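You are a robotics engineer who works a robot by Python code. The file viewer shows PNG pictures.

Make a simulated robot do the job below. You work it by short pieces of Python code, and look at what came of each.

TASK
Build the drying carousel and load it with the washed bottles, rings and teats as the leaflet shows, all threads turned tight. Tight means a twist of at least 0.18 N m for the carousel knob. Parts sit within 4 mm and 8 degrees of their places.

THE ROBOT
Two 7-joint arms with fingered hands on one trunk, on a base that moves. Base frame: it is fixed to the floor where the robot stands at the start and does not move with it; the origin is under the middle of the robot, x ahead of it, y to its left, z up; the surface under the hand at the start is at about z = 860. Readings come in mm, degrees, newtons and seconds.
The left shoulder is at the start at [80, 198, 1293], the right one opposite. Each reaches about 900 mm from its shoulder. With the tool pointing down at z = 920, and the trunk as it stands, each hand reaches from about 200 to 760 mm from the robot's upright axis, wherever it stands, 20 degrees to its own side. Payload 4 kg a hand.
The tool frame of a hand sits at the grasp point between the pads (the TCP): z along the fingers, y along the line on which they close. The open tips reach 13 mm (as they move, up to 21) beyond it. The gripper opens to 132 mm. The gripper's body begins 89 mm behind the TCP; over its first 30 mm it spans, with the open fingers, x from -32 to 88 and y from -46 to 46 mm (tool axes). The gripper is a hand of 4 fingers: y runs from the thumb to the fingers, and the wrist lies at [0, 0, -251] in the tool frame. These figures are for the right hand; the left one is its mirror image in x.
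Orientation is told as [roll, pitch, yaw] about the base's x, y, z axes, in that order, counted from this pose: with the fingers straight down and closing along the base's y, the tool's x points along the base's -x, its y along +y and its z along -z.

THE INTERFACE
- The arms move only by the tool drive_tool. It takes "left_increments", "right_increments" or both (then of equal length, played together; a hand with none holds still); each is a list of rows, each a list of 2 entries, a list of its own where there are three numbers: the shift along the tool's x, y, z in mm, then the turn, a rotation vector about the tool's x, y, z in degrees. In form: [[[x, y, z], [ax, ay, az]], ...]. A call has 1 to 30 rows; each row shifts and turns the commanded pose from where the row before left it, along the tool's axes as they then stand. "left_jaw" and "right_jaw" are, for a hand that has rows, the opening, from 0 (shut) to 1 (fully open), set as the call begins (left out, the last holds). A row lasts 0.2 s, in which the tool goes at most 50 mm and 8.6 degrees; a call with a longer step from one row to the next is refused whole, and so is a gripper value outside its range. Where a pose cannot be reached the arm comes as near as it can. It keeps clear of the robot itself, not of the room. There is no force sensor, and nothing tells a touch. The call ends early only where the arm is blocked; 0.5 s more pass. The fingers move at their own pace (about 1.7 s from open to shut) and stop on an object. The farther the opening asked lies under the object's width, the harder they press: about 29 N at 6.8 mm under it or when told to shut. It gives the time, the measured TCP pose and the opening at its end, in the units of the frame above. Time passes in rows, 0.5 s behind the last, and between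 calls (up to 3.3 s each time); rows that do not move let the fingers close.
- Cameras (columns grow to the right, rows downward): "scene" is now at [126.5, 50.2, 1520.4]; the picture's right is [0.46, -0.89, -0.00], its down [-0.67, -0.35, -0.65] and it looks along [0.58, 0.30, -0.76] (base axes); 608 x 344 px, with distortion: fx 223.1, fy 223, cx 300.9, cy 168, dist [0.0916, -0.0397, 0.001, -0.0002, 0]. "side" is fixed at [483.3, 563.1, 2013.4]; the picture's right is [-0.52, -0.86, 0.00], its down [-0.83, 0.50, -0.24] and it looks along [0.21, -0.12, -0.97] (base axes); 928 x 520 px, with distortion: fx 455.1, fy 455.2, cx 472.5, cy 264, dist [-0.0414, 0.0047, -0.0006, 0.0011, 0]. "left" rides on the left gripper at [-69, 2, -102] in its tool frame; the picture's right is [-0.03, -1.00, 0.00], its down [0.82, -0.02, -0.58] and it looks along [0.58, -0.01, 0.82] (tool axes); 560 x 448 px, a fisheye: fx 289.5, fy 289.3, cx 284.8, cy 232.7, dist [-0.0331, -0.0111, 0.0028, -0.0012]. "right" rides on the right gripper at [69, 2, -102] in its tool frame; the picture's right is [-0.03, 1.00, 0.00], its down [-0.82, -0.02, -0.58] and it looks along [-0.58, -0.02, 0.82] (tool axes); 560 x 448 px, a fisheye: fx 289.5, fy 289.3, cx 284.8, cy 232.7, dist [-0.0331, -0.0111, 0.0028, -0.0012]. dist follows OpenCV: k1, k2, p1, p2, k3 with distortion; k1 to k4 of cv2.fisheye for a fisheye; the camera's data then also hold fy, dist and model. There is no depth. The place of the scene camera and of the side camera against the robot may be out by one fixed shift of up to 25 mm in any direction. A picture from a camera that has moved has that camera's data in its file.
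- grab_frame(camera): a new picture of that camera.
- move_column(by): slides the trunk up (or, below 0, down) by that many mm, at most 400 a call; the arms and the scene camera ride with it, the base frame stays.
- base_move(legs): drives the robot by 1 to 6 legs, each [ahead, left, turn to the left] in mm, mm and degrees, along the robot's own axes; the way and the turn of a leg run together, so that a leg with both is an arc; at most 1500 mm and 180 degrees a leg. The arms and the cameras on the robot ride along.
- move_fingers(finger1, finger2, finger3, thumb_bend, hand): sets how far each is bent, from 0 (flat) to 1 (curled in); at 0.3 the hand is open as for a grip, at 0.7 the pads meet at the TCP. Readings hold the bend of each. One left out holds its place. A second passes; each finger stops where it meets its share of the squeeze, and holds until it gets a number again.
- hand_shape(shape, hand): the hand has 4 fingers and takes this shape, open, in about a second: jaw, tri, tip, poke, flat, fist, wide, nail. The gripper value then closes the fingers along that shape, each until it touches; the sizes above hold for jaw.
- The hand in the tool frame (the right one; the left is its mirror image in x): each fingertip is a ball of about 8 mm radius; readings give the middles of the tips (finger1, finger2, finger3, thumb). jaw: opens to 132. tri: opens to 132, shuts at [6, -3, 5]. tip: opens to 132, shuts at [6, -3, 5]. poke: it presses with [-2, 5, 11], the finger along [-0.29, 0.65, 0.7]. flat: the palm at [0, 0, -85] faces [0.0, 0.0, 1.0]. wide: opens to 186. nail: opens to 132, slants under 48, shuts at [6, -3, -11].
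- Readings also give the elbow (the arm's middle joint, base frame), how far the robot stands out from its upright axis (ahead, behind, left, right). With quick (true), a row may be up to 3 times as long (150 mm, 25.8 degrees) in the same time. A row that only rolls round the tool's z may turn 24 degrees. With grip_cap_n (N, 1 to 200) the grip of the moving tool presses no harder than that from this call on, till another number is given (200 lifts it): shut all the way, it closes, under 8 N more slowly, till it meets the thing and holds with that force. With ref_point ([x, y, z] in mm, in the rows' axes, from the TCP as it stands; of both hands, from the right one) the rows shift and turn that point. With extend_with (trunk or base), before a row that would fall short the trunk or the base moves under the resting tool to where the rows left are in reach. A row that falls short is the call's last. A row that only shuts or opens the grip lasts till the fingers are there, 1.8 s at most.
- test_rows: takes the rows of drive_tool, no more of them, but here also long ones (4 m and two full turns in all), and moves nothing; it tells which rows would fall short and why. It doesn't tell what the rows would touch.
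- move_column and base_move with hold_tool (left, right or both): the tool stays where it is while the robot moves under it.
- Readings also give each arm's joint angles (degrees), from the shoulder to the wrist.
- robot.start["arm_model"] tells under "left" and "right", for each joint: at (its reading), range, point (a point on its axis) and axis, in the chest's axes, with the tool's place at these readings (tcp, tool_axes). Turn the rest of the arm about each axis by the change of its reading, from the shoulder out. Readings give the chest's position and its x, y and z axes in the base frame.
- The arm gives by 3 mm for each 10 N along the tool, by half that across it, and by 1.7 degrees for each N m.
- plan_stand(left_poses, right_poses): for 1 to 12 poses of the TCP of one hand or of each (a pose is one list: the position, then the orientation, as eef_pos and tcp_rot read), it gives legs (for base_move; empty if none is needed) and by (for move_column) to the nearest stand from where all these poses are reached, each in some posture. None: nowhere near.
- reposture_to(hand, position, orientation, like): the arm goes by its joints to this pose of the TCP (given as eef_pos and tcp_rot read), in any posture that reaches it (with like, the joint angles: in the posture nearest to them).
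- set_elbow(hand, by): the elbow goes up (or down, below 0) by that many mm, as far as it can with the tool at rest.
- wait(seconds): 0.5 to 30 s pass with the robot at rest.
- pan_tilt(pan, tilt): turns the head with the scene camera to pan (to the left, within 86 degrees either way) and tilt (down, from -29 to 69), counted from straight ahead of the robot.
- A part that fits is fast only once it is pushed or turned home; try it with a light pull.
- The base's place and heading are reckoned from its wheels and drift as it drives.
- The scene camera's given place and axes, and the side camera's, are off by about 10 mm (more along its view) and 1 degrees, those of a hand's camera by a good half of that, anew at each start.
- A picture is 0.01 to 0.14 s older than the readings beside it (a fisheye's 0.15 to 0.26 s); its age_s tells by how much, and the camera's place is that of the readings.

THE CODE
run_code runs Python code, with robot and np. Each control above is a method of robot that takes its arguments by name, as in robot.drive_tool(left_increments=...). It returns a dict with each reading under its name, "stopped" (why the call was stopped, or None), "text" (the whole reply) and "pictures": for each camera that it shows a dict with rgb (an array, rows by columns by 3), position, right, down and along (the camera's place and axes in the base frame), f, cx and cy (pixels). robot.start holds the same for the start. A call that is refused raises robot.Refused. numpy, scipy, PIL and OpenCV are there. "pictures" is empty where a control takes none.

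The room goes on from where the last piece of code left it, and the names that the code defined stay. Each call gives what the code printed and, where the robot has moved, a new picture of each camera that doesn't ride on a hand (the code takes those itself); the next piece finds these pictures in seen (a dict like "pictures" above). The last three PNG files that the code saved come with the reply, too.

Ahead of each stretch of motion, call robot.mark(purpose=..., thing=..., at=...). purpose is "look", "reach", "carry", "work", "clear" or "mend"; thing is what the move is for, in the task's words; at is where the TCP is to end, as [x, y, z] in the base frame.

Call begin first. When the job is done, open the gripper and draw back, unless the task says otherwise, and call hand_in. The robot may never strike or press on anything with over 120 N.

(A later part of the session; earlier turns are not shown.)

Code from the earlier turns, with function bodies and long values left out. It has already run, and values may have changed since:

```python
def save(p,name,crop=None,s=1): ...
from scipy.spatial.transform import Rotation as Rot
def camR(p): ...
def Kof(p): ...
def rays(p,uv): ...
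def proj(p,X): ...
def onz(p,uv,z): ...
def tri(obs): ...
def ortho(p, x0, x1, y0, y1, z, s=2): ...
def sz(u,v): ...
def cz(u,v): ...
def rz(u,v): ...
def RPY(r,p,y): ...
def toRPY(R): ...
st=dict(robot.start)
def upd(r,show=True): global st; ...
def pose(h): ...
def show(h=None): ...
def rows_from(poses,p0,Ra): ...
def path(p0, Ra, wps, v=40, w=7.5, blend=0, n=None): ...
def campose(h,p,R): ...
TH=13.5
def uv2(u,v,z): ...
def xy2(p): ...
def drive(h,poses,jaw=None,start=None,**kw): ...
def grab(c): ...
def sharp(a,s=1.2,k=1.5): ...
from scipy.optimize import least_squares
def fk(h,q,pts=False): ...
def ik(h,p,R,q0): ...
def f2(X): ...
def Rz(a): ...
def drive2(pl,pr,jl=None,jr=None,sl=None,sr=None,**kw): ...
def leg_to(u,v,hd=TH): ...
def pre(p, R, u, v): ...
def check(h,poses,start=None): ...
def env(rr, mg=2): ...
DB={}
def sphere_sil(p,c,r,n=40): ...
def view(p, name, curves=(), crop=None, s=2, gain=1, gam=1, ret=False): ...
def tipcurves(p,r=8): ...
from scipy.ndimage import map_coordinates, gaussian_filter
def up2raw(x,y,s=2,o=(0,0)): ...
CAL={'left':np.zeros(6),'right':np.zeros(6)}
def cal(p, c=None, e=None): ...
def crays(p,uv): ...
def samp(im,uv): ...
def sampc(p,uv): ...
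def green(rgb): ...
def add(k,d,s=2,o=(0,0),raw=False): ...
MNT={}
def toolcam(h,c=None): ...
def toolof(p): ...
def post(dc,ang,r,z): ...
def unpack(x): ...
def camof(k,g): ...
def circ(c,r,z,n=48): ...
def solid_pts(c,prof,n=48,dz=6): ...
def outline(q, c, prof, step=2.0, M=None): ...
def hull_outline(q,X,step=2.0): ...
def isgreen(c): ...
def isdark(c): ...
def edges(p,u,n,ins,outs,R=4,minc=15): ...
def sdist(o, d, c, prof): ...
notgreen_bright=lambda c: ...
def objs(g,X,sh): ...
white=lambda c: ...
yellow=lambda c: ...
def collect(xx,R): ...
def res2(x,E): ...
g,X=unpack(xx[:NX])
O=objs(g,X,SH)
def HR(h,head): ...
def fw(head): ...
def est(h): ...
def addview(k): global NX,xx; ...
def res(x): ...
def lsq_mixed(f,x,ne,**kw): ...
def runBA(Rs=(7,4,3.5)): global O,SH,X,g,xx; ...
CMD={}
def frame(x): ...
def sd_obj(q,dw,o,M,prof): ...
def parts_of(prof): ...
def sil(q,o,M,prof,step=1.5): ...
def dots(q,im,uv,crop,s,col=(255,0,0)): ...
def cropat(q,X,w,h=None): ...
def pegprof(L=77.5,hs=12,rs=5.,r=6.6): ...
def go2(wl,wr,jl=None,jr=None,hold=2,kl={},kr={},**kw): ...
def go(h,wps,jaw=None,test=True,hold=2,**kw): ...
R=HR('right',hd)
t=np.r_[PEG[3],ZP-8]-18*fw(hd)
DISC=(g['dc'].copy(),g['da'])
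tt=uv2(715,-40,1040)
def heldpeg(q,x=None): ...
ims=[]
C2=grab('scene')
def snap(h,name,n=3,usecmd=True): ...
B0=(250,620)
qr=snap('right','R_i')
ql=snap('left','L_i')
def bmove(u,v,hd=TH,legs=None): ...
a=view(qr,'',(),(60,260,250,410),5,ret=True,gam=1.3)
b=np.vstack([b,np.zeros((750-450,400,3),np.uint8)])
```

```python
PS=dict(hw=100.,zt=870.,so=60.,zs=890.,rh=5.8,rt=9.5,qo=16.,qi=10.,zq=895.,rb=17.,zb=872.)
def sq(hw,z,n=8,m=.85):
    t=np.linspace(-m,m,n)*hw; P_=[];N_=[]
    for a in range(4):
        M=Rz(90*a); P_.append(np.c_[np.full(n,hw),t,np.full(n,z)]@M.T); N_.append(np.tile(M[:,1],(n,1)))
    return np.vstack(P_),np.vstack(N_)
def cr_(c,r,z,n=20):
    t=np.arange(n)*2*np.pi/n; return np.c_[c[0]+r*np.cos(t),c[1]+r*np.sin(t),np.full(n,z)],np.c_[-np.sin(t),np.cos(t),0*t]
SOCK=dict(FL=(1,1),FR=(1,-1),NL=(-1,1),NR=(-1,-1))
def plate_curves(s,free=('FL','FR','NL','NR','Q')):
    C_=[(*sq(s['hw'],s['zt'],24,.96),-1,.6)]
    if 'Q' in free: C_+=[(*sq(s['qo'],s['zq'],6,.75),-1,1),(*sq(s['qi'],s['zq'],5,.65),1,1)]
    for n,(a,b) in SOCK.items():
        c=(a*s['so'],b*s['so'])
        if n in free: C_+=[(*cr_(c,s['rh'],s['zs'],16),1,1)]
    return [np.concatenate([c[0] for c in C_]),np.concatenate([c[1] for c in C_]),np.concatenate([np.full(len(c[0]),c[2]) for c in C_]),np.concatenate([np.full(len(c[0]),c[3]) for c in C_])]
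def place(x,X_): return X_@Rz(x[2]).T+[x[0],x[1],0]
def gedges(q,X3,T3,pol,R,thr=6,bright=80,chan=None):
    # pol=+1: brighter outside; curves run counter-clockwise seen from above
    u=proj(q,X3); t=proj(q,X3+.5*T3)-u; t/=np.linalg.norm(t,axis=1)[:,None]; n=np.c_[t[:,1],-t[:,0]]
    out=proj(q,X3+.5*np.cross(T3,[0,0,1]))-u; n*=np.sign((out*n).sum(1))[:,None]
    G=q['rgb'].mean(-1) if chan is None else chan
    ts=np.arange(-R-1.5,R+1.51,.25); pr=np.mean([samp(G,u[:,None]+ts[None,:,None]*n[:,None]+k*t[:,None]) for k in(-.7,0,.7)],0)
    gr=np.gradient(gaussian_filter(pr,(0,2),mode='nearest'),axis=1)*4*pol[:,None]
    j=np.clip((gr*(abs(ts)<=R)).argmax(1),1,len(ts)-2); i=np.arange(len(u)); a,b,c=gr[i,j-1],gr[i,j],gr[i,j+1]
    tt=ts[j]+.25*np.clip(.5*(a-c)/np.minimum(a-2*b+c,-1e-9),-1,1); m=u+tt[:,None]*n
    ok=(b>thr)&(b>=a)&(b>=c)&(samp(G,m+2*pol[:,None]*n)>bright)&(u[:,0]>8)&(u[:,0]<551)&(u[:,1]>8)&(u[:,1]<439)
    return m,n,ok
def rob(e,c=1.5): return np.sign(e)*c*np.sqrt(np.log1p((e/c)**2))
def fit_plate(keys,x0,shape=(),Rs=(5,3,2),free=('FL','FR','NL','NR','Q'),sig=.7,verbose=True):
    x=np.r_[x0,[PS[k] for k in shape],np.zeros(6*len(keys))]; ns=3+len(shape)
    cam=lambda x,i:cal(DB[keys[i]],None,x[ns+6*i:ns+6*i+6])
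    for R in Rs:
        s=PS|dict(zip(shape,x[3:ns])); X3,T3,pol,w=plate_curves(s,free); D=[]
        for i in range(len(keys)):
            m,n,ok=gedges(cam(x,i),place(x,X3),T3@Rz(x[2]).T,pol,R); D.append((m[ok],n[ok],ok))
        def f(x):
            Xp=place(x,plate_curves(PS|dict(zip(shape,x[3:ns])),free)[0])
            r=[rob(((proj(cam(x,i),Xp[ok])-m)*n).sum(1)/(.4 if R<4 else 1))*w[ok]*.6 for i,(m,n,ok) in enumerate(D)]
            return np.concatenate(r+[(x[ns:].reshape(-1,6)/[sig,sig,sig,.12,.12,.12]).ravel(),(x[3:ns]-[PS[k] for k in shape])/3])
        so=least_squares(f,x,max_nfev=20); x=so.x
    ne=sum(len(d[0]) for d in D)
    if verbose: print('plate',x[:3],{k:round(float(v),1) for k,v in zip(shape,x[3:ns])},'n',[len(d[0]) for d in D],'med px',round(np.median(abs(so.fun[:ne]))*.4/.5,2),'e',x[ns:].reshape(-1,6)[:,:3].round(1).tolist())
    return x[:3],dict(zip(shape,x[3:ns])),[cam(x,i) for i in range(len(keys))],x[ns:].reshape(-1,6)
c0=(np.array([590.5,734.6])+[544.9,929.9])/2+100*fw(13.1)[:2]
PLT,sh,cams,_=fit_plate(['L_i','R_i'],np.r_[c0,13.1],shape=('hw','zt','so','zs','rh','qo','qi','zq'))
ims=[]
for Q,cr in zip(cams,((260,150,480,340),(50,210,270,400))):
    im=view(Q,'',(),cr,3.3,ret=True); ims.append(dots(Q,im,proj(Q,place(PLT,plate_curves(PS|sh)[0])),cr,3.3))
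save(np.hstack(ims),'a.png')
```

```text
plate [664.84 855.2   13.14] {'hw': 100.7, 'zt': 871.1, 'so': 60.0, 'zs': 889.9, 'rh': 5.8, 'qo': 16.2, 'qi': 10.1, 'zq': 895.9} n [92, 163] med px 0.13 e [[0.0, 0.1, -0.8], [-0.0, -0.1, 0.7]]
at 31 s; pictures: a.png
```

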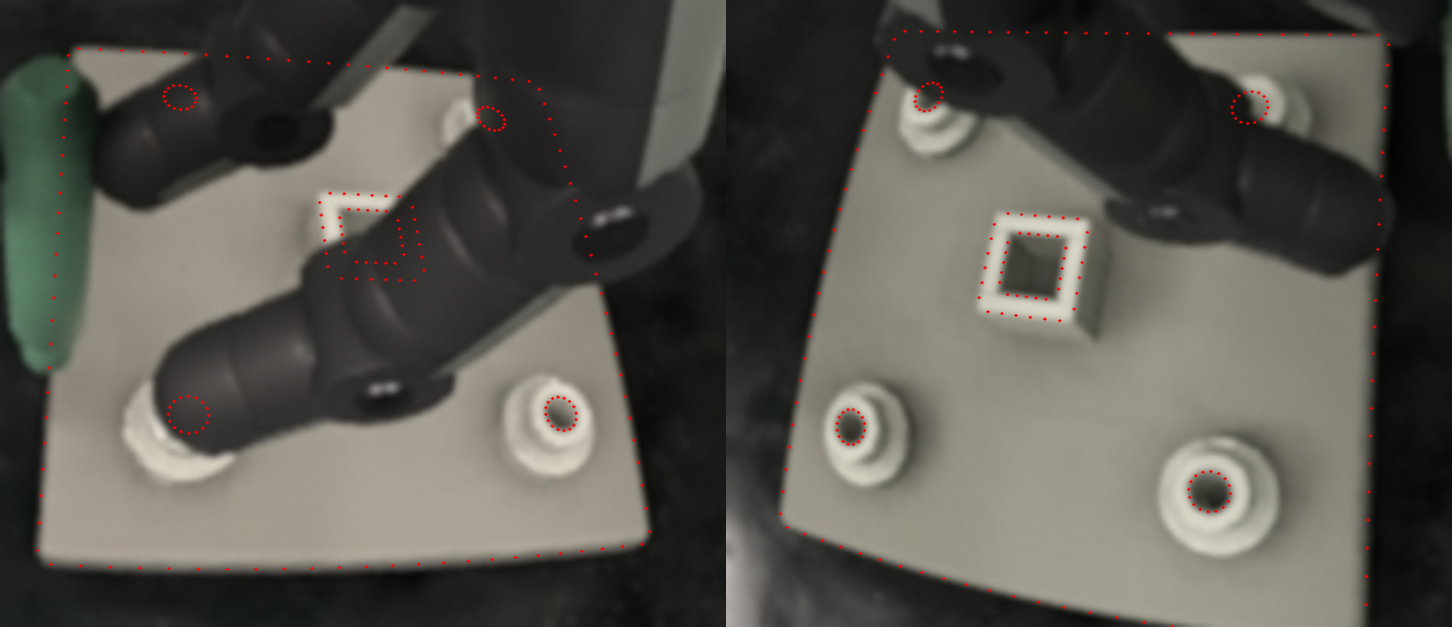

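```python
PS.update({k:float(v) for k,v in sh.items()})
def tcam(q):
    # the same picture, with the camera placed in its own tool frame
    t=toolcam(q['h']); t['rgb']=q['rgb']; return t
notgreen=lambda c:green(c)<0.07
def fit_obj(cams,x0,proffn,s0=(),prior=None,Rs=(4,3,3),ins=isgreen,outs=notgreen,zr=None,wts=None,minc=15):
    x=np.r_[x0,s0].astype(float)
    for R in Rs:
        D=[]
        for i,q in enumerate(cams):
            o,M=frame(x); X3,u,n=sil(q,o,M,proffn(*x[5:])); m,ok=edges(q,u,n,ins,outs,R,minc)
            if zr: z=(X3-o)@M[:,2]; ok&=(z>=zr[0])&(z<=zr[1])
            D.append((q,rays(q,m[ok]) if ok.any() else np.zeros((0,3)),np.linalg.norm(o-q['position'])/289,m[ok]))
        def f(x):
            o,M=frame(x); pf=proffn(*x[5:])
            r=[rob(sd_obj(q,d,o,M,pf)/s/.4)*.5*(wts[i] if wts else 1) for i,(q,d,s,m) in enumerate(D)]
            return np.concatenate(r+[prior(x)])
        so=least_squares(f,x,max_nfev=25); x=so.x
    return x,D
def showfit(cams,x,prof,D=None,name='a.png',w=110,s=5,gam=.7,extra=None):
    ims=[]; o,M=frame(x)
    for i,Q in enumerate(cams):
        cr=cropat(Q,[o,o+M[:,2]*prof[-1][0]],w); im=view(Q,'',(),cr,s,gam=gam,ret=True); dots(Q,im,sil(Q,o,M,prof,3)[1],cr,s)
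        if D: dots(Q,im,D[i][3],cr,s,(0,80,255))
        if extra is not None: dots(Q,im,proj(Q,extra),cr,s,(255,0,255))
        ims.append(im)
    if name: save(np.hstack(ims),name)
    return np.hstack(ims)
def toolpose(k,e=None):
    p=DB[k]
    if e is None: return p['tp'],p['tR']
    return p['tp']+e[:3],Rot.from_rotvec(e[3:],degrees=True).as_matrix()@p['tR']
PLT,_,cams,ee=fit_plate(['L_i','R_i'],PLT)
def fit_peg(h,cams,tp,tR,top=8.3,s0=(77.5,12,5,6.6),ss=(.5,2,.5,.3),wts=None):
    sx=-1 if h=='right' else 1; gp=tp+tR@np.array([sx*18,0,5.5])
    def prior(x):
        o,M=frame(x); l=M.T@(gp-o)
        return np.r_[l[:2]/1.0,(x[5]-l[2]-top-5.5)/1.,x[3:5]/4,(x[5:]-s0)/ss]
    x,D=fit_obj(cams,np.r_[gp+[0,0,top+5.5-s0[0]],0,0],pegprof,s0,prior,wts=wts)
    o,M=frame(x); print(h,'tip in tool',tR.T@(o-tp),'tilt',x[3:5],'shape',x[5:],[len(d[1]) for d in D])
    return x,D
xr,D=fit_peg('right',[cams[1],cams[0]],*toolpose('R_i',ee[1]),wts=[1,.5]); a=showfit([cams[1],cams[0]],xr,pegprof(*xr[5:]),D,None,s=4)
xl,D=fit_peg('left',[cams[0]],*toolpose('L_i',ee[0])); b=showfit([cams[0]],xl,pegprof(*xl[5:]),D,None,s=4)
save(np.hstack([a,b]),'a.png')
```

```text
plate [664.84 855.2   13.14] {} n [92, 163] med px 0.13 e [[0.0, 0.1, -0.8], [-0.0, -0.1, 0.7]]
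right tip in tool [-17.86   0.34  69.1 ] tilt [-0.19 -0.4 ] shape [77.47 12.49  5.04  6.95] [89, 59]
left tip in tool [18.77 -0.21 68.69] tilt [ 0.55 -0.27] shape [77.42 13.32  4.93  6.84] [124]
at 31 s; pictures: a.png
```

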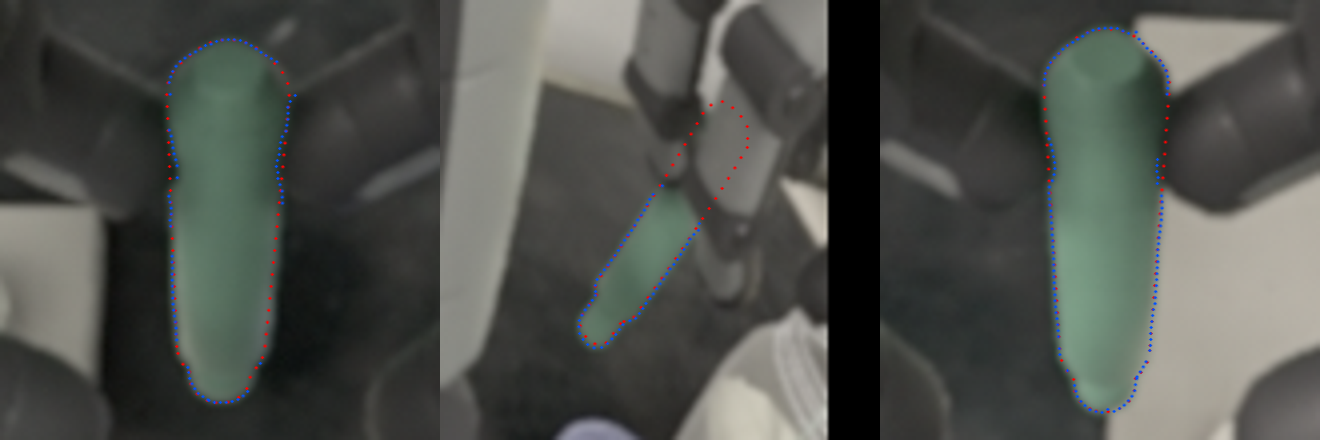

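```python
HELD={}
for h,x,k,e in(('right',xr,'R_i',ee[1]),('left',xl,'L_i',ee[0])):
    tp,tR=toolpose(k,e); o,M=frame(x); HELD[h]=(tR.T@(o-tp),tR.T@M[:,2])
def sock(n,z=None,P_=None):
    a,b=SOCK[n] if n!='Q' else (0,0); return place(PLT if P_ is None else P_,np.array([[a*PS['so'],b*PS['so'],PS['zs'] if z is None else z]]))[0]
def upright(h,head):
    # tool orientation that makes the held axis vertical
    R=HR(h,head); a=R@HELD[h][1]; w=np.cross(a,[0,0,1]); return Rot.from_rotvec(w).as_matrix()@R
def tcp_for(h,X_,R): return np.asarray(X_)-R@HELD[h][0]
h='right'; R=upright(h,TH); t=tcp_for(h,sock('FR')+[0,0,12],R)
robot.mark(purpose='carry',thing='peg',at=(t-[0,0,25]).tolist())
go(h,[(t+[0,0,22],R),(t,R)],v=25,blend=.8); show(h); print(t)
def measure_peg(h,n,key,free,plot=True):
    q=snap(h,key)
    Pn,_,cs,e=fit_plate([key],PLT,free=free,Rs=(5,3,2))
    tp,tR=toolpose(key,e[0]); x,D=fit_peg(h,cs,tp,tR,s0=(77.5,13,5,6.85),ss=(.3,.5,.2,.2))
    o,M=frame(x); d=sock(n,P_=Pn)-o; print('socket minus tip',d)
    if plot: showfit(cs,x,pegprof(*x[5:]),None,w=170,s=5,extra=place(Pn,plate_curves(PS,free)[0]))
    return d,Pn,x
d,Pn,x=measure_peg(h,'FR','R_j',('FL','FR','NL','NR','Q'))
```

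```text
right [719.2, 805.0, 972.7] [0.6, -0.1, 13.4] w 28.1 q [-17.3, 48.3, 3.8, 49.5, 135.8, 126.3, 63.5] el [453.9, 641.2, 1200.8]
t 34.1 base [89.5, 667.9, 14.2] chest [93.4, 668.8, 1386.0]
[719.8  805.85 971.01]
plate [664.71 854.08  13.01] {} n [143] med px 0.2 e [[0.0, 0.0, 0.1]]
right tip in tool [-18.22   0.01  69.28] tilt [ 0.27 -0.27] shape [77.49 13.08  4.95  6.88] [111]
socket minus tip [ -0.66  -1.06 -12.82]
at 34 s; pictures: scene, side, a.png
```

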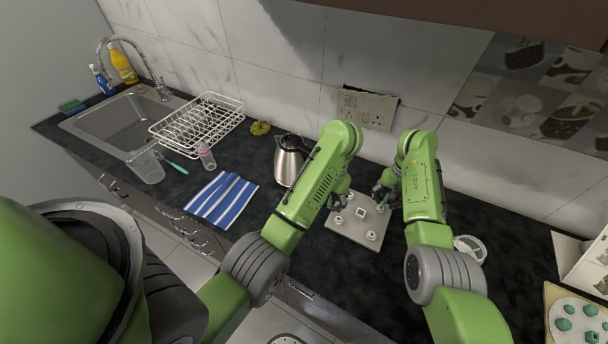

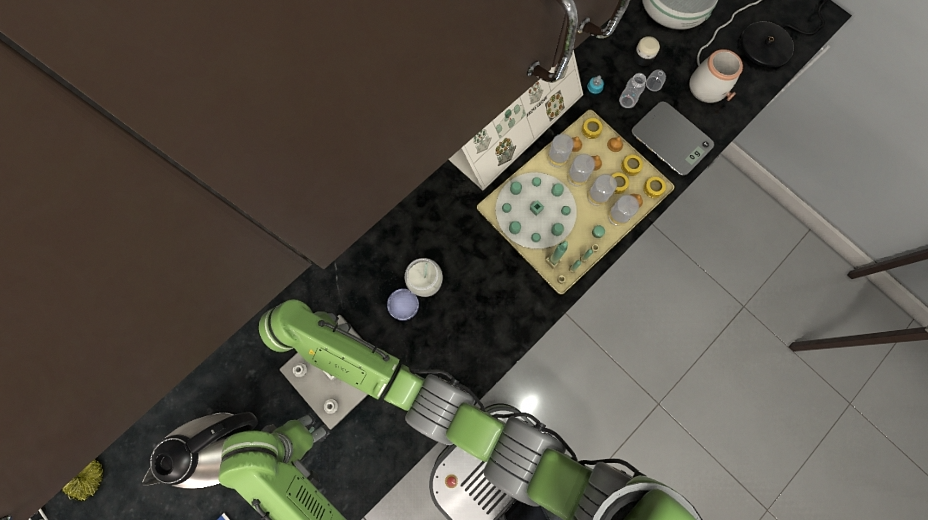

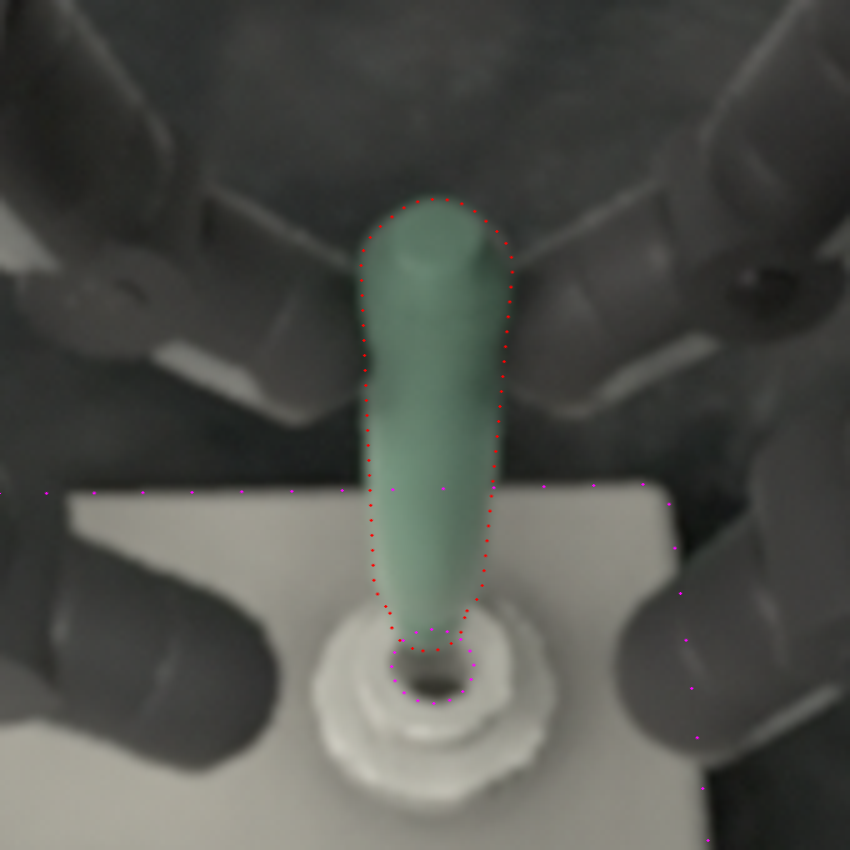

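```python
t0=CMD[h][0]+d   # TCP with the tip at the mouth
go(h,[(t0+[0,0,4],R),(t0+[0,0,-7],R)],v=4); show(h); print(CMD[h][0],st[h+'_fingertips'])
d2,Pn2,x=measure_peg(h,'FR','R_k',('FL','NL','NR','Q'))
```

```text
right [719.5, 804.5, 952.5] [0.6, 0.0, 13.4] w 28.1 q [-17.3, 49.0, 1.5, 47.9, 138.8, 121.2, 66.5] el [452.3, 642.8, 1198.1]
t 35.8 base [89.5, 667.9, 14.2] chest [93.4, 668.9, 1386.0]
[719.14 804.79 951.18] [[18.0, 22.4, 4.9], [-17.5, 12.6, 5.6], [-17.9, -13.2, 5.8], [17.9, -21.6, 4.8]]
plate [665.02 855.06  13.  ] {} n [124] med px 0.2 e [[0.0, 0.0, 0.1]]
right tip in tool [-20.9   -0.78  69.16] tilt [ 0.01 -2.48] shape [77.51 13.01  5.06  6.63] [95]
socket minus tip [-2.55  0.78  7.1 ]
at 36 s; pictures: scene, side, a.png
```

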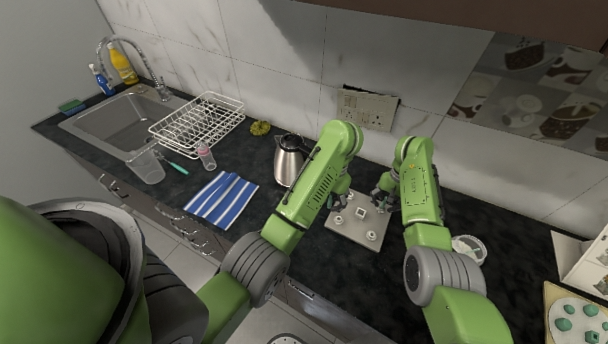

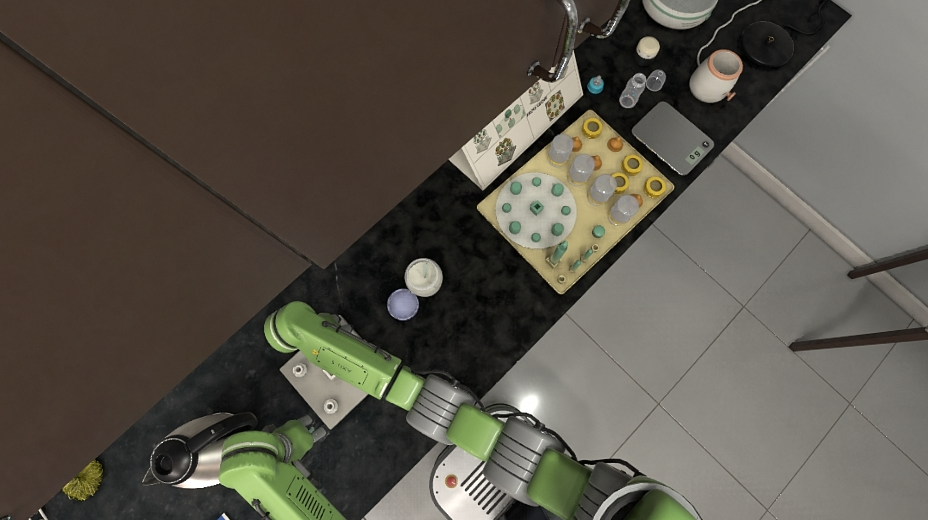

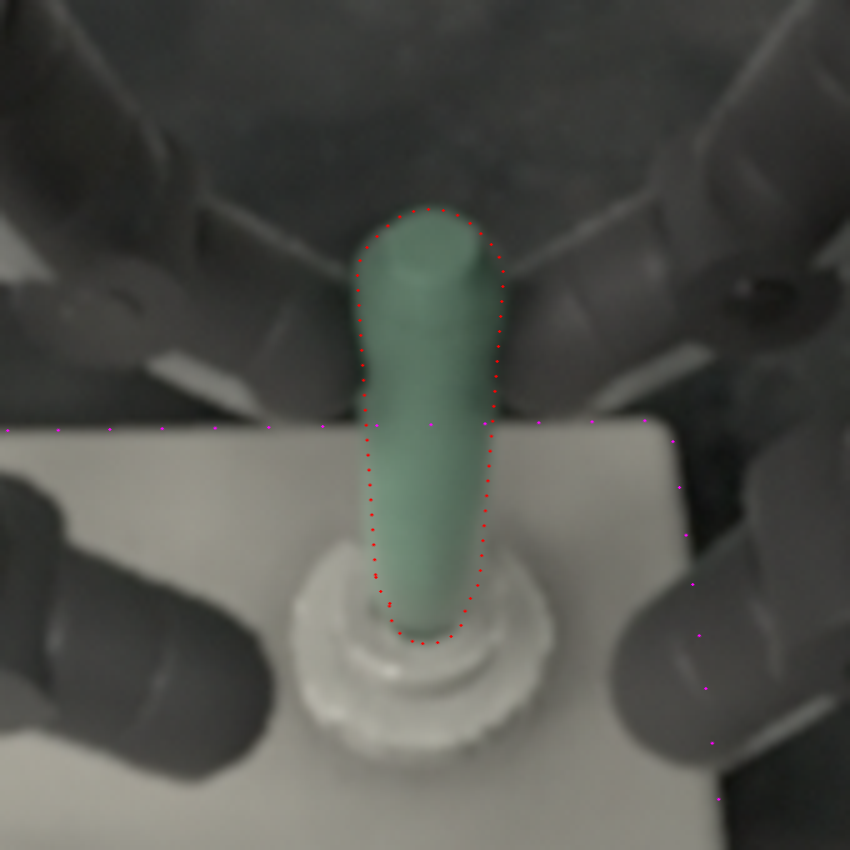

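```python
robot.mark(purpose='work',thing='peg',at=(t0+[0,0,-14]).tolist())
go(h,[(t0+[0,0,-19],R)],v=4); show(h); print(CMD[h][0],st[h+'_fingertips'])
def peg_height(h,n,key,free,plot=True,z0=877):
    q=snap(h,key,usecmd=False)
    Pn,_,cs,e=fit_plate([key],PLT,free=free,Rs=(5,3,2),sig=1.2)
    s=sock(n,P_=Pn)
    def prior(x):
        o,M=frame(x); m=o+M[:,2]*(s[2]-o[2]); return np.r_[(m-s)[:2]/.3,(x[2]-z0)/8,x[3:5]/1.0]
    x,D=fit_obj(cs,np.r_[s[:2],z0,0,0],lambda:pegprof(77.5,13,5,6.8),(),prior,zr=(22,99),Rs=(6,4,3))
    print('foot z',x[2],'tilt',x[3:5],'tool',toolpose(key,e[0])[0])
    if plot: showfit(cs,x,pegprof(77.5,13,5,6.8),None,w=150,s=4.5)
    return x
x=peg_height(h,'FR','R_l',('FL','NL','NR','Q'))
```

```text
right [719.0, 805.0, 945.1] [0.3, -0.3, 13.5] w 28.1 q [-17.3, 50.0, 0.2, 46.4, 140.3, 118.3, 68.1] el [455.7, 640.6, 1197.4]
t 37.1 base [89.5, 667.9, 14.2] chest [90.9, 667.8, 1386.8]
[719.14 804.79 939.18] [[18.0, 22.4, 4.9], [-17.5, 12.6, 5.6], [-17.3, -12.2, 6.0], [17.9, -21.6, 4.8]]
plate [665.07 855.6   13.07] {} n [118] med px 0.2 e [[0.0, 0.0, -0.1]]
foot z 876.525080118065 tilt [0.03 0.34] tool [719.56 805.9  945.01]
at 37 s; pictures: scene, side, a.png
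```

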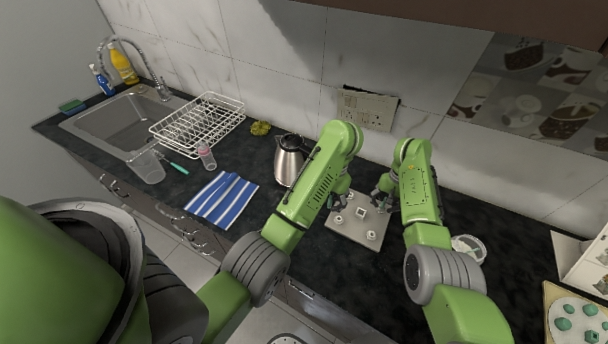

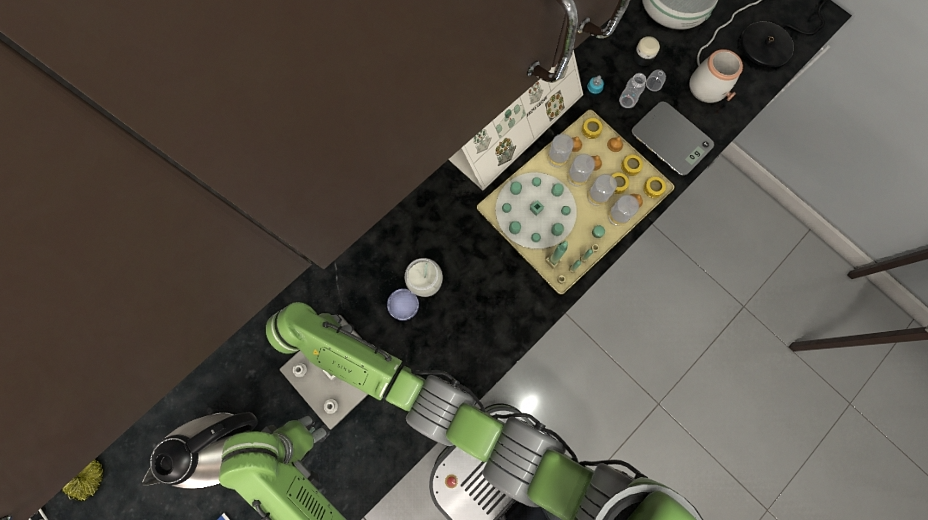

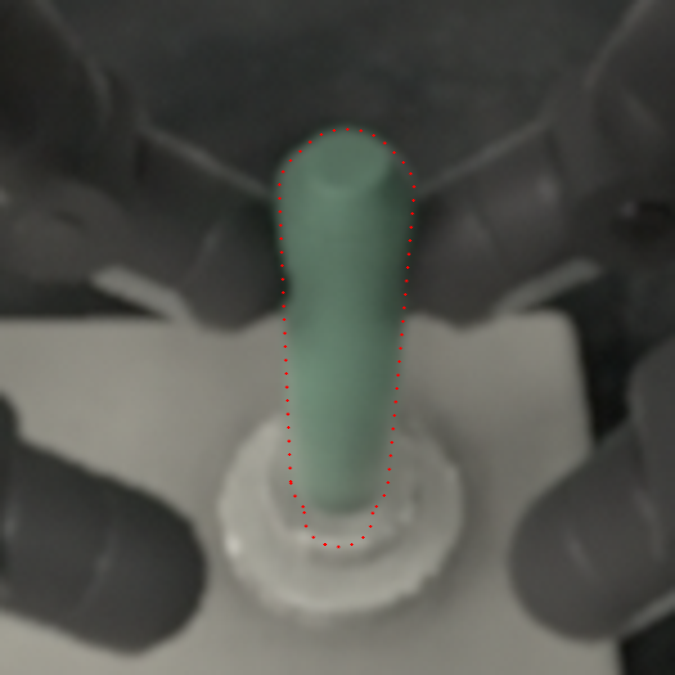

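```python
go(h,[(t0+[0,0,-10],R)],v=5); show(h); print(CMD[h][0],st[h+'_fingertips'])
x=peg_height(h,'FR','R_m',('FL','NL','NR','Q'),plot=False)
cr=(200,140,360,320)
save(np.hstack([view(cal(DB[k]),'',(),cr,4,gam=.8,ret=True) for k in('R_l','R_m')]),'a.png')
```

```text
right [720.1, 805.5, 946.7] [0.3, 0.3, 13.4] w 28.1 q [-17.3, 49.6, 0.9, 46.8, 139.3, 120.1, 67.1] el [455.7, 640.6, 1197.4]
t 38.2 base [89.6, 668.0, 14.2] chest [94.7, 668.3, 1386.5]
[719.14 804.79 948.18] [[18.0, 22.4, 4.9], [-18.5, 13.3, 6.2], [-17.3, -12.2, 6.0], [17.9, -21.6, 4.8]]
plate [665.64 855.13  12.91] {} n [117] med px 0.18 e [[0.0, 0.0, 0.1]]
foot z 876.5204961328243 tilt [0.12 0.33] tool [719.96 804.93 946.88]
at 38 s; pictures: scene, side, a.png
```

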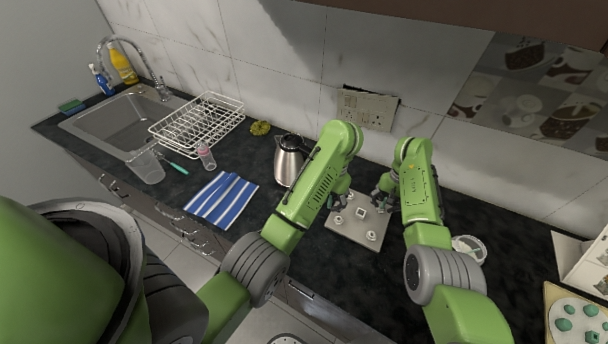

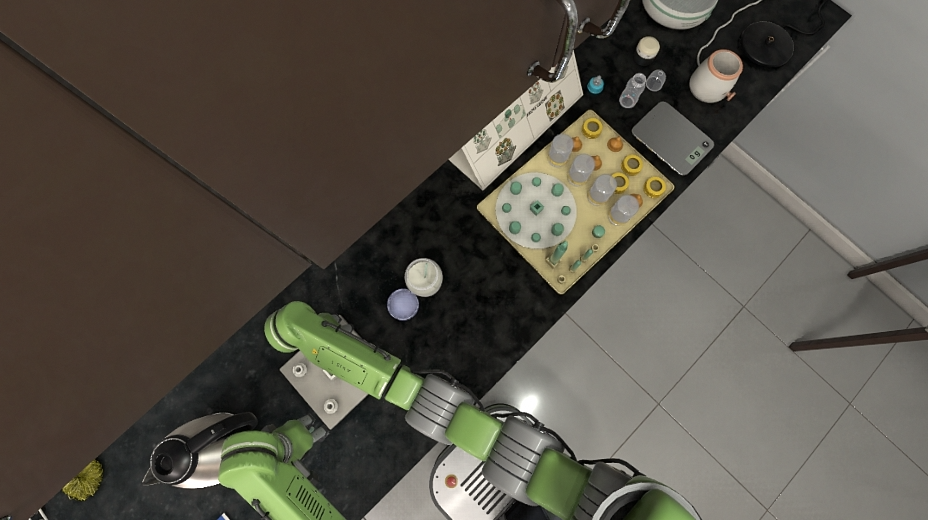

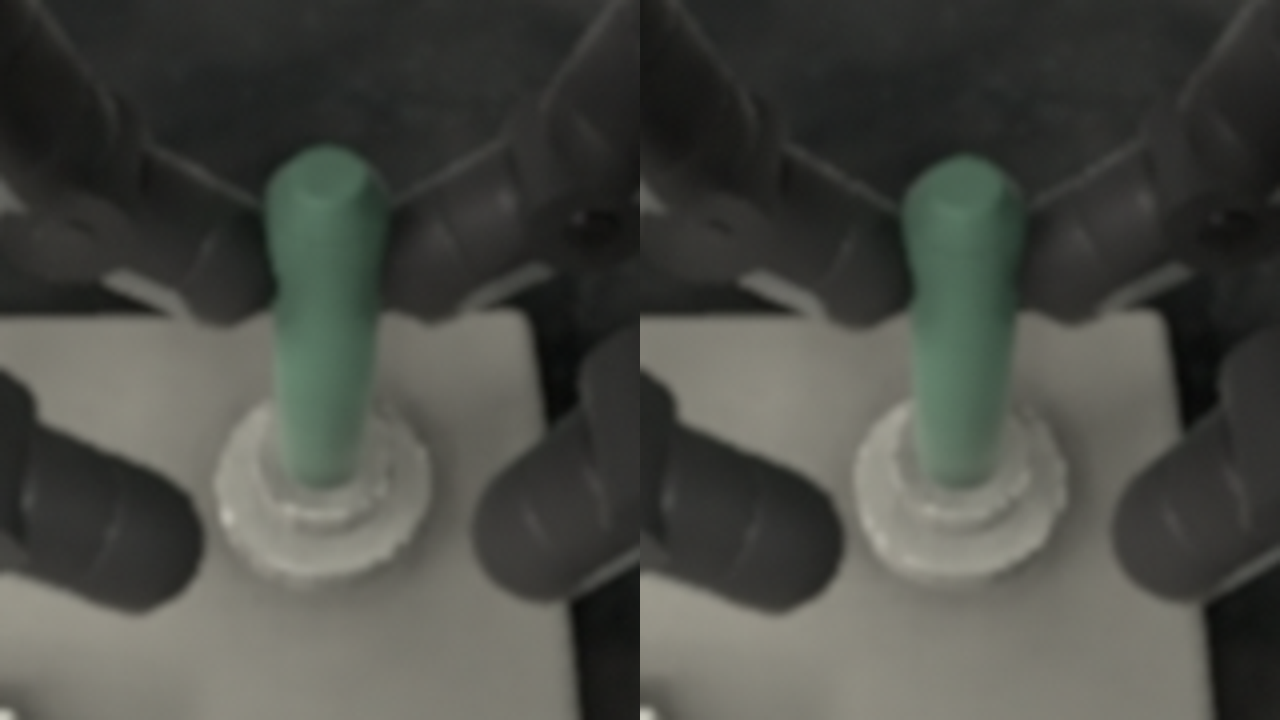

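```python
def rel(ahead,left,z):
    x,y,hd=st['robot x, y, heading']; return np.array([x,y,0])+Rz(hd)@np.array([ahead,left,z])
def release(h,jaw,dz=0):
    p,R=CMD[h]; CMD[h]=(p+[0,0,dz],R)
    upd(robot.drive_tool(**{h+'_increments':[[(R.T@np.array([0,0,dz])).tolist(),[0,0,0]]],h+'_jaw':jaw}))
PLT=np.array([665.0,855.2,13.03])
robot.mark(purpose='clear',thing='peg',at=rel(580,-95,1040).tolist())
release('right',0.25)
p,Rr_=CMD['right']
h='left'; R=upright(h,TH); t=tcp_for(h,sock('FL')+[0,0,12],R)
robot.mark(purpose='carry',thing='peg',at=(t-[0,0,25]).tolist())
go2([(t+[0,0,25],R),(t,R)],[(p+[0,0,35],Rr_),(rel(580,-95,1040),HR('right',TH))],kl=dict(v=22,blend=.8),kr=dict(v=25,blend=.7)); show(); print(t)
d,Pn,x=measure_peg(h,'FL','L_n',('FL','NL','NR','Q'))
```

```text
left [691.4, 921.7, 971.6] [0.4, -0.1, -166.6] w 28.8 q [-9.8, 34.9, 30.4, 34.4, 137.2, 123.9, 55.9] el [381.3, 898.3, 1208.2]
right [675.5, 715.6, 1042.0] [0.3, 0.2, 13.3] w 32.4 q [-11.5, 18.8, 44.7, 54.9, 104.8, 165.3, 26.9] el [416.0, 592.1, 1180.3]
t 42.7 base [89.5, 667.9, 14.2] chest [93.7, 667.9, 1383.6]
[692.06 923.09 970.68]
plate [665.32 855.2   12.99] {} n [125] med px 0.2 e [[0.0, 0.0, -1.6]]
left tip in tool [18.41 -0.23 68.88] tilt [0.04 0.15] shape [77.51 12.9   4.88  6.83] [133]
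socket minus tip [  0.62   0.48 -10.25]
at 43 s; pictures: scene, side, a.png
```

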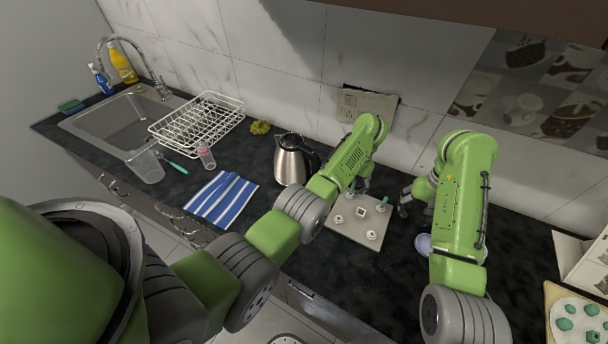

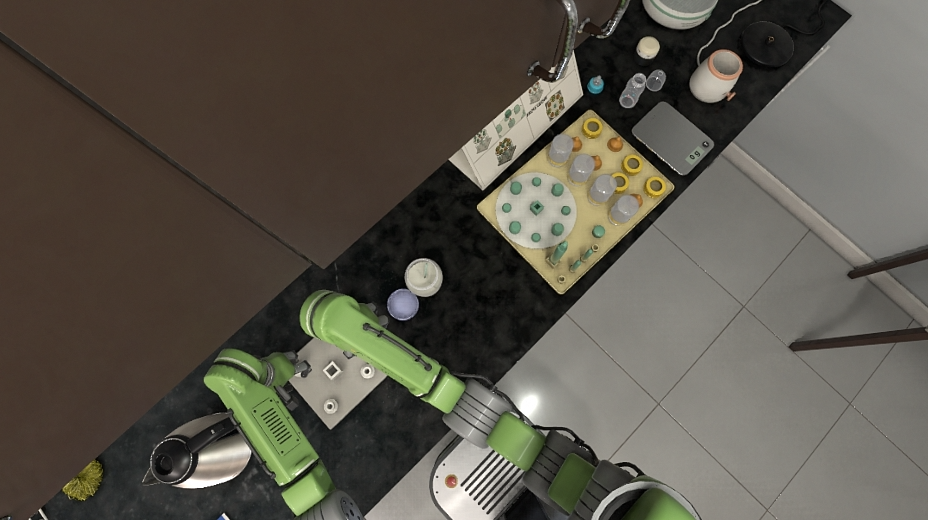

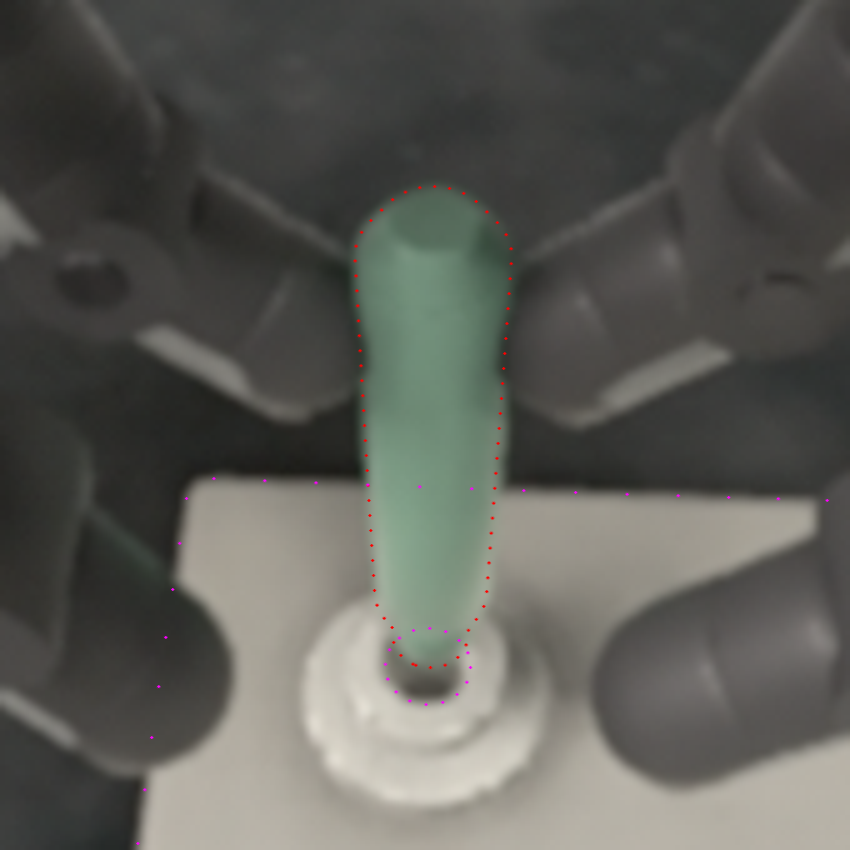

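```python
t0=CMD[h][0]+d+uv2(0,.3,0)
robot.mark(purpose='work',thing='peg',at=(t0+[0,0,-14]).tolist())
go(h,[(t0+[0,0,3],R),(t0+[0,0,-19.5],R)],v=4); show(h); print(CMD[h][0],st[h+'_fingertips'])
x=peg_height(h,'FL','L_o',('NL','NR','Q'))
```

```text
left [692.5, 922.1, 945.3] [0.4, 0.2, -166.6] w 28.8 q [-9.7, 36.2, 25.8, 34.6, 140.4, 118.3, 58.9] el [381.1, 901.2, 1199.5]
t 45.0 base [89.5, 667.9, 14.2] chest [92.9, 667.5, 1382.0]
[692.61 923.86 940.94] [[-18.5, 22.2, 4.7], [18.4, 11.5, 6.4], [18.1, -12.7, 6.3], [-17.6, -22.0, 4.8]]
plate [664.91 854.28  12.93] {} n [104] med px 0.16 e [[0.0, 0.0, -1.1]]
foot z 877.3293358221002 tilt [ 0.11 -0.12] tool [691.62 922.39 945.13]
at 45 s; pictures: scene, side, a.png
```

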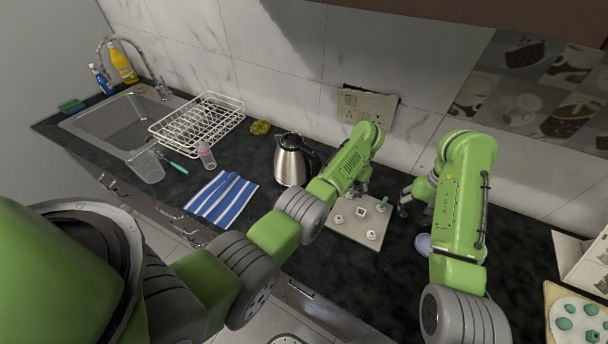

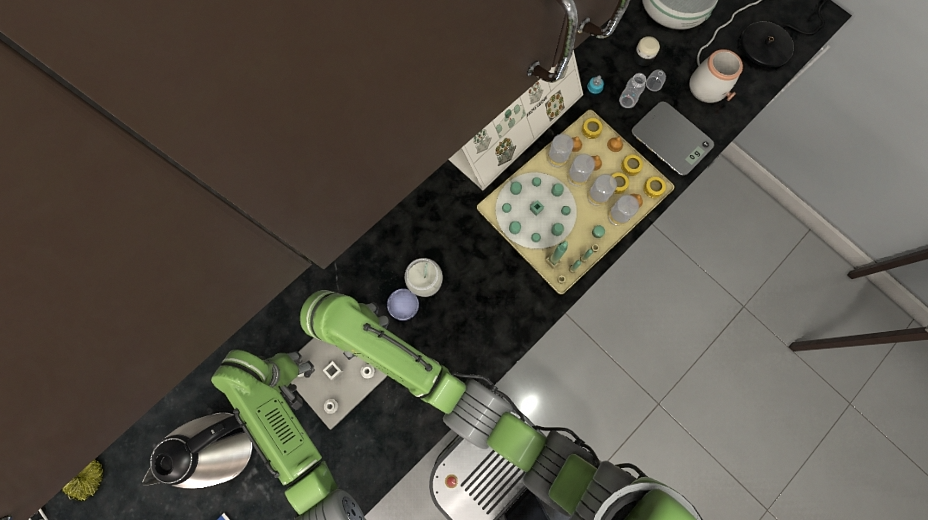

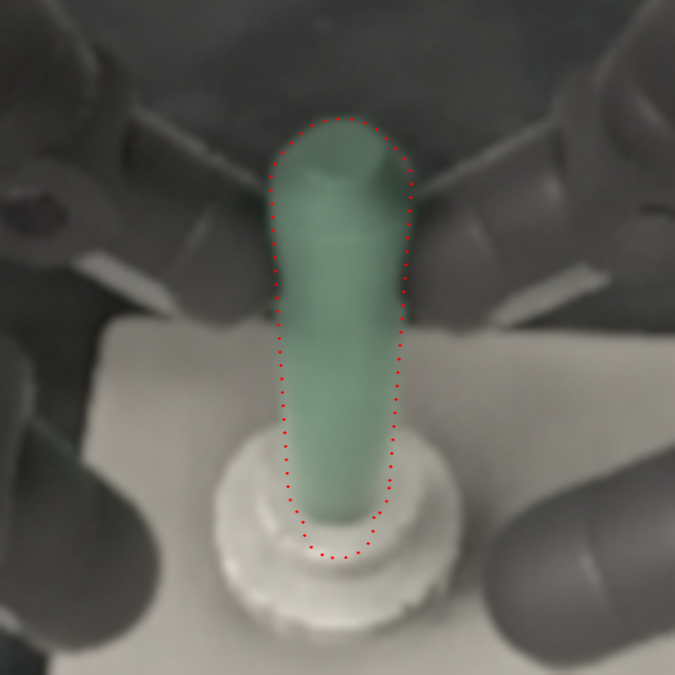

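```python
z1=x[2]
go(h,[(t0+[0,0,-10.5],R)],v=5,hold=1); show(h); print(CMD[h][0])
x=peg_height(h,'FL','L_p',('NL','NR','Q'),plot=False)
if x[2]<z1+1.0:
    robot.mark(purpose='clear',thing='peg',at=rel(510,140,1040).tolist())
    release('left',0.25)
    p,Rl=CMD['left']
    go('left',[(p+[0,0,35],Rl),(rel(510,140,1035),HR('left',TH))],v=30,blend=.7)
    ql=snap('left','L_q');qr=snap('right','R_q')
    PLT,_,cams,ee=fit_plate(['L_q','R_q'],PLT,free=('NL','NR','Q'))
    ims=[]
    for Q,cr in zip(cams,((240,110,480,340),(50,180,290,410))):
        im=view(Q,'',(),cr,2.6,ret=True)
        for n in('FL','FR'): dots(Q,im,sil(Q,sock(n,876.5),np.eye(3),pegprof(77.5,13,5,6.8),3)[1],cr,2.6)
        ims.append(im)
    save(np.hstack(ims),'a.png')
```

```text
left [692.1, 922.3, 949.2] [0.3, -0.5, -166.5] w 28.8 q [-9.7, 35.9, 26.7, 34.4, 139.6, 119.9, 58.0] el [379.7, 900.2, 1202.4]
t 45.9 base [89.6, 667.9, 14.2] chest [95.7, 667.4, 1381.9]
[692.61 923.86 949.94]
plate [665.58 854.51  12.98] {} n [107] med px 0.14 e [[0.0, 0.0, -2.3]]
foot z 876.8238663625442 tilt [0.11 0.4 ] tool [692.35 922.75 946.82]
plate [666.07 854.6   12.96] {} n [117, 145] med px 0.12 e [[-0.2, 0.2, -0.7], [0.2, -0.2, 0.5]]
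at 50 s; pictures: scene, side, a.png
```

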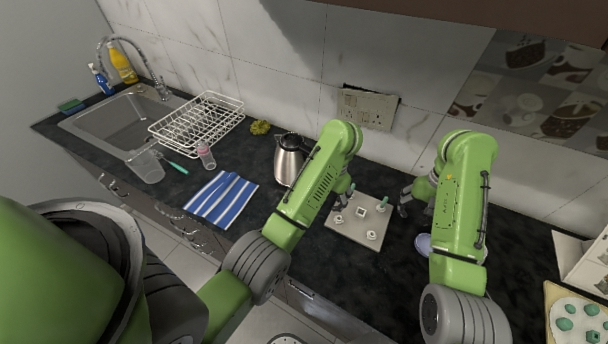

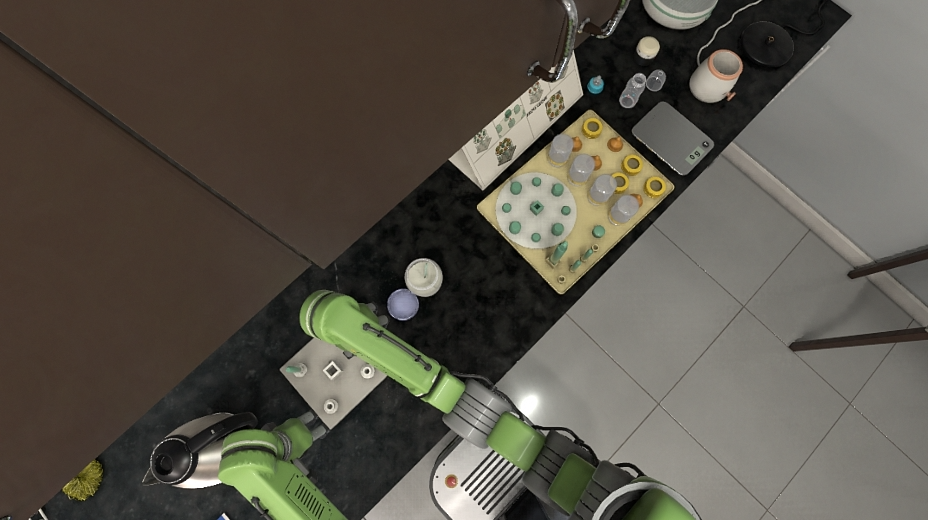

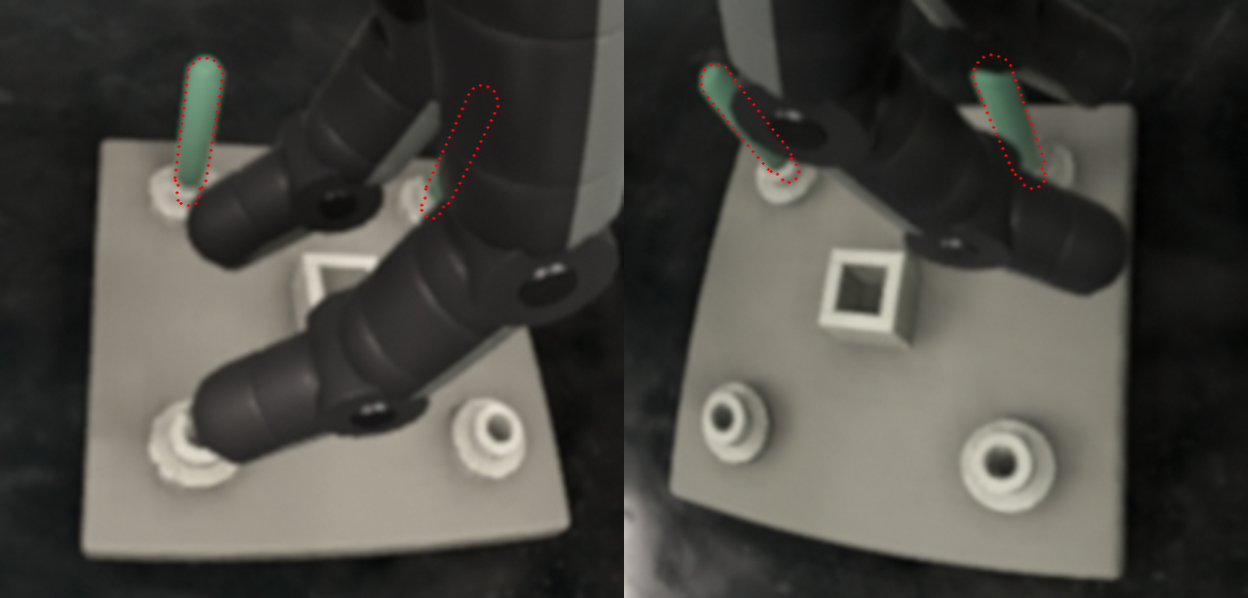

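```python
def smooth(im,s): return gaussian_filter(im,s)
def tray_T(x,X_):
    # tray-drift transform about the disc centre
    c=np.r_[DISC[0],0]; return (np.asarray(X_,float)-c)@Rz(x[2]).T+c+[x[0],x[1],0]
def fit_tray(keys,names,x0=(0,0,0),coarse=14,plot=True):
    cams=[cal(DB[k]) for k in keys]; x0=np.array(x0,float)
    ob_={n:(np.r_[O[n][0][:2],0],O[n][1]) for n in names}
    if coarse:
        pts=[];G=[]
        for q in cams:
            Pn=[];
            for n,(c,pf) in ob_.items():
                if n=='disc': continue
                X3,u,nn=outline(q,tray_T(x0,c),pf,4); Pn.append((X3-tray_T(x0,c)+c,nn))
            pts.append((np.vstack([a for a,b in Pn]),np.vstack([b for a,b in Pn]))); G.append(smooth(np.clip(green(q['rgb']),0,.15)/.15,1.2))
        best=None
        for da in np.arange(-1.6,1.7,.8):
            for dx in np.arange(-coarse,coarse+1,2):
                for dy in np.arange(-coarse,coarse+1,2):
                    x=x0+[dx,dy,da]; sc=0
                    for q,(X3,nn),g_ in zip(cams,pts,G):
                        u=proj(q,tray_T(x,X3)); sc+=(samp(g_,u-2.5*nn)-samp(g_,u+2.5*nn)).sum()
                    if best is None or sc>best[0]: best=(sc,x)
        x0=best[1]
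    x=np.r_[x0,np.zeros(6*len(keys))]; cam=lambda x,i:cal(DB[keys[i]],None,x[3+6*i:9+6*i])
    for R in(4,3):
        D=[]
        for i in range(len(keys)):
            q=cam(x,i)
            for n,(c,pf) in ob_.items():
                if n=='disc': continue
                X3,u,nn=outline(q,tray_T(x,c),pf,2.5); m,ok=edges(q,u,nn,isgreen,notgreen_bright,R)
                if n[0]=='p': ok&=X3[:,2]>895
                if ok.sum()>5: D.append((i,n,crays(q,m[ok]),np.linalg.norm(X3.mean(0)-q['position'])/289))
        def f(x):
            cs=[cam(x,i) for i in range(len(keys))]; Rs=[camR(c) for c in cs]
            return np.concatenate([rob(sdist(cs[i]['position'],d@Rs[i].T,tray_T(x,ob_[n][0]),ob_[n][1])/s/.5)*.5 for i,n,d,s in D]+[(x[3:].reshape(-1,6)/[.7,.7,.7,.12,.12,.12]).ravel()])
        so=least_squares(f,x,max_nfev=15); x=so.x
    ne=sum(len(d[2]) for d in D); print('tray',x[:3],'n',ne,'med px',round(np.median(abs(so.fun[:ne])),2),'e',x[3:].reshape(-1,6)[:,:3].round(1).tolist())
    cs=[cam(x,i) for i in range(len(keys))]
    if plot: save(np.hstack([view(q,'',[outline(q,tray_T(x,c),pf,1)[0] for c,pf in ob_.values()],None,1.3,gam=.8,ret=True) for q in cs]),'a.png')
    return x[:3],cs,x[3:].reshape(-1,6)
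POSTS=['Lf','Ll','Ln','Lr','Sfl','Snl','Snr','Sfr']
robot.mark(purpose='reach',thing='pegs',at=uv2(715,-45,1040).tolist())
bmove(138,50)
ql=snap('left','L_r');qr=snap('right','R_r')
TR,cs,ee=fit_tray(['L_r','R_r'],POSTS+['p2','p3','kn'])
```

```text
base [145.62  68.09  14.5 ] t 53.8
tray [ 7.12 10.87  0.82] n 365 med px 0.17 e [[0.5, -0.3, -0.2], [-0.5, 0.3, 0.5]]
at 54 s; pictures: scene, side, a.png
```

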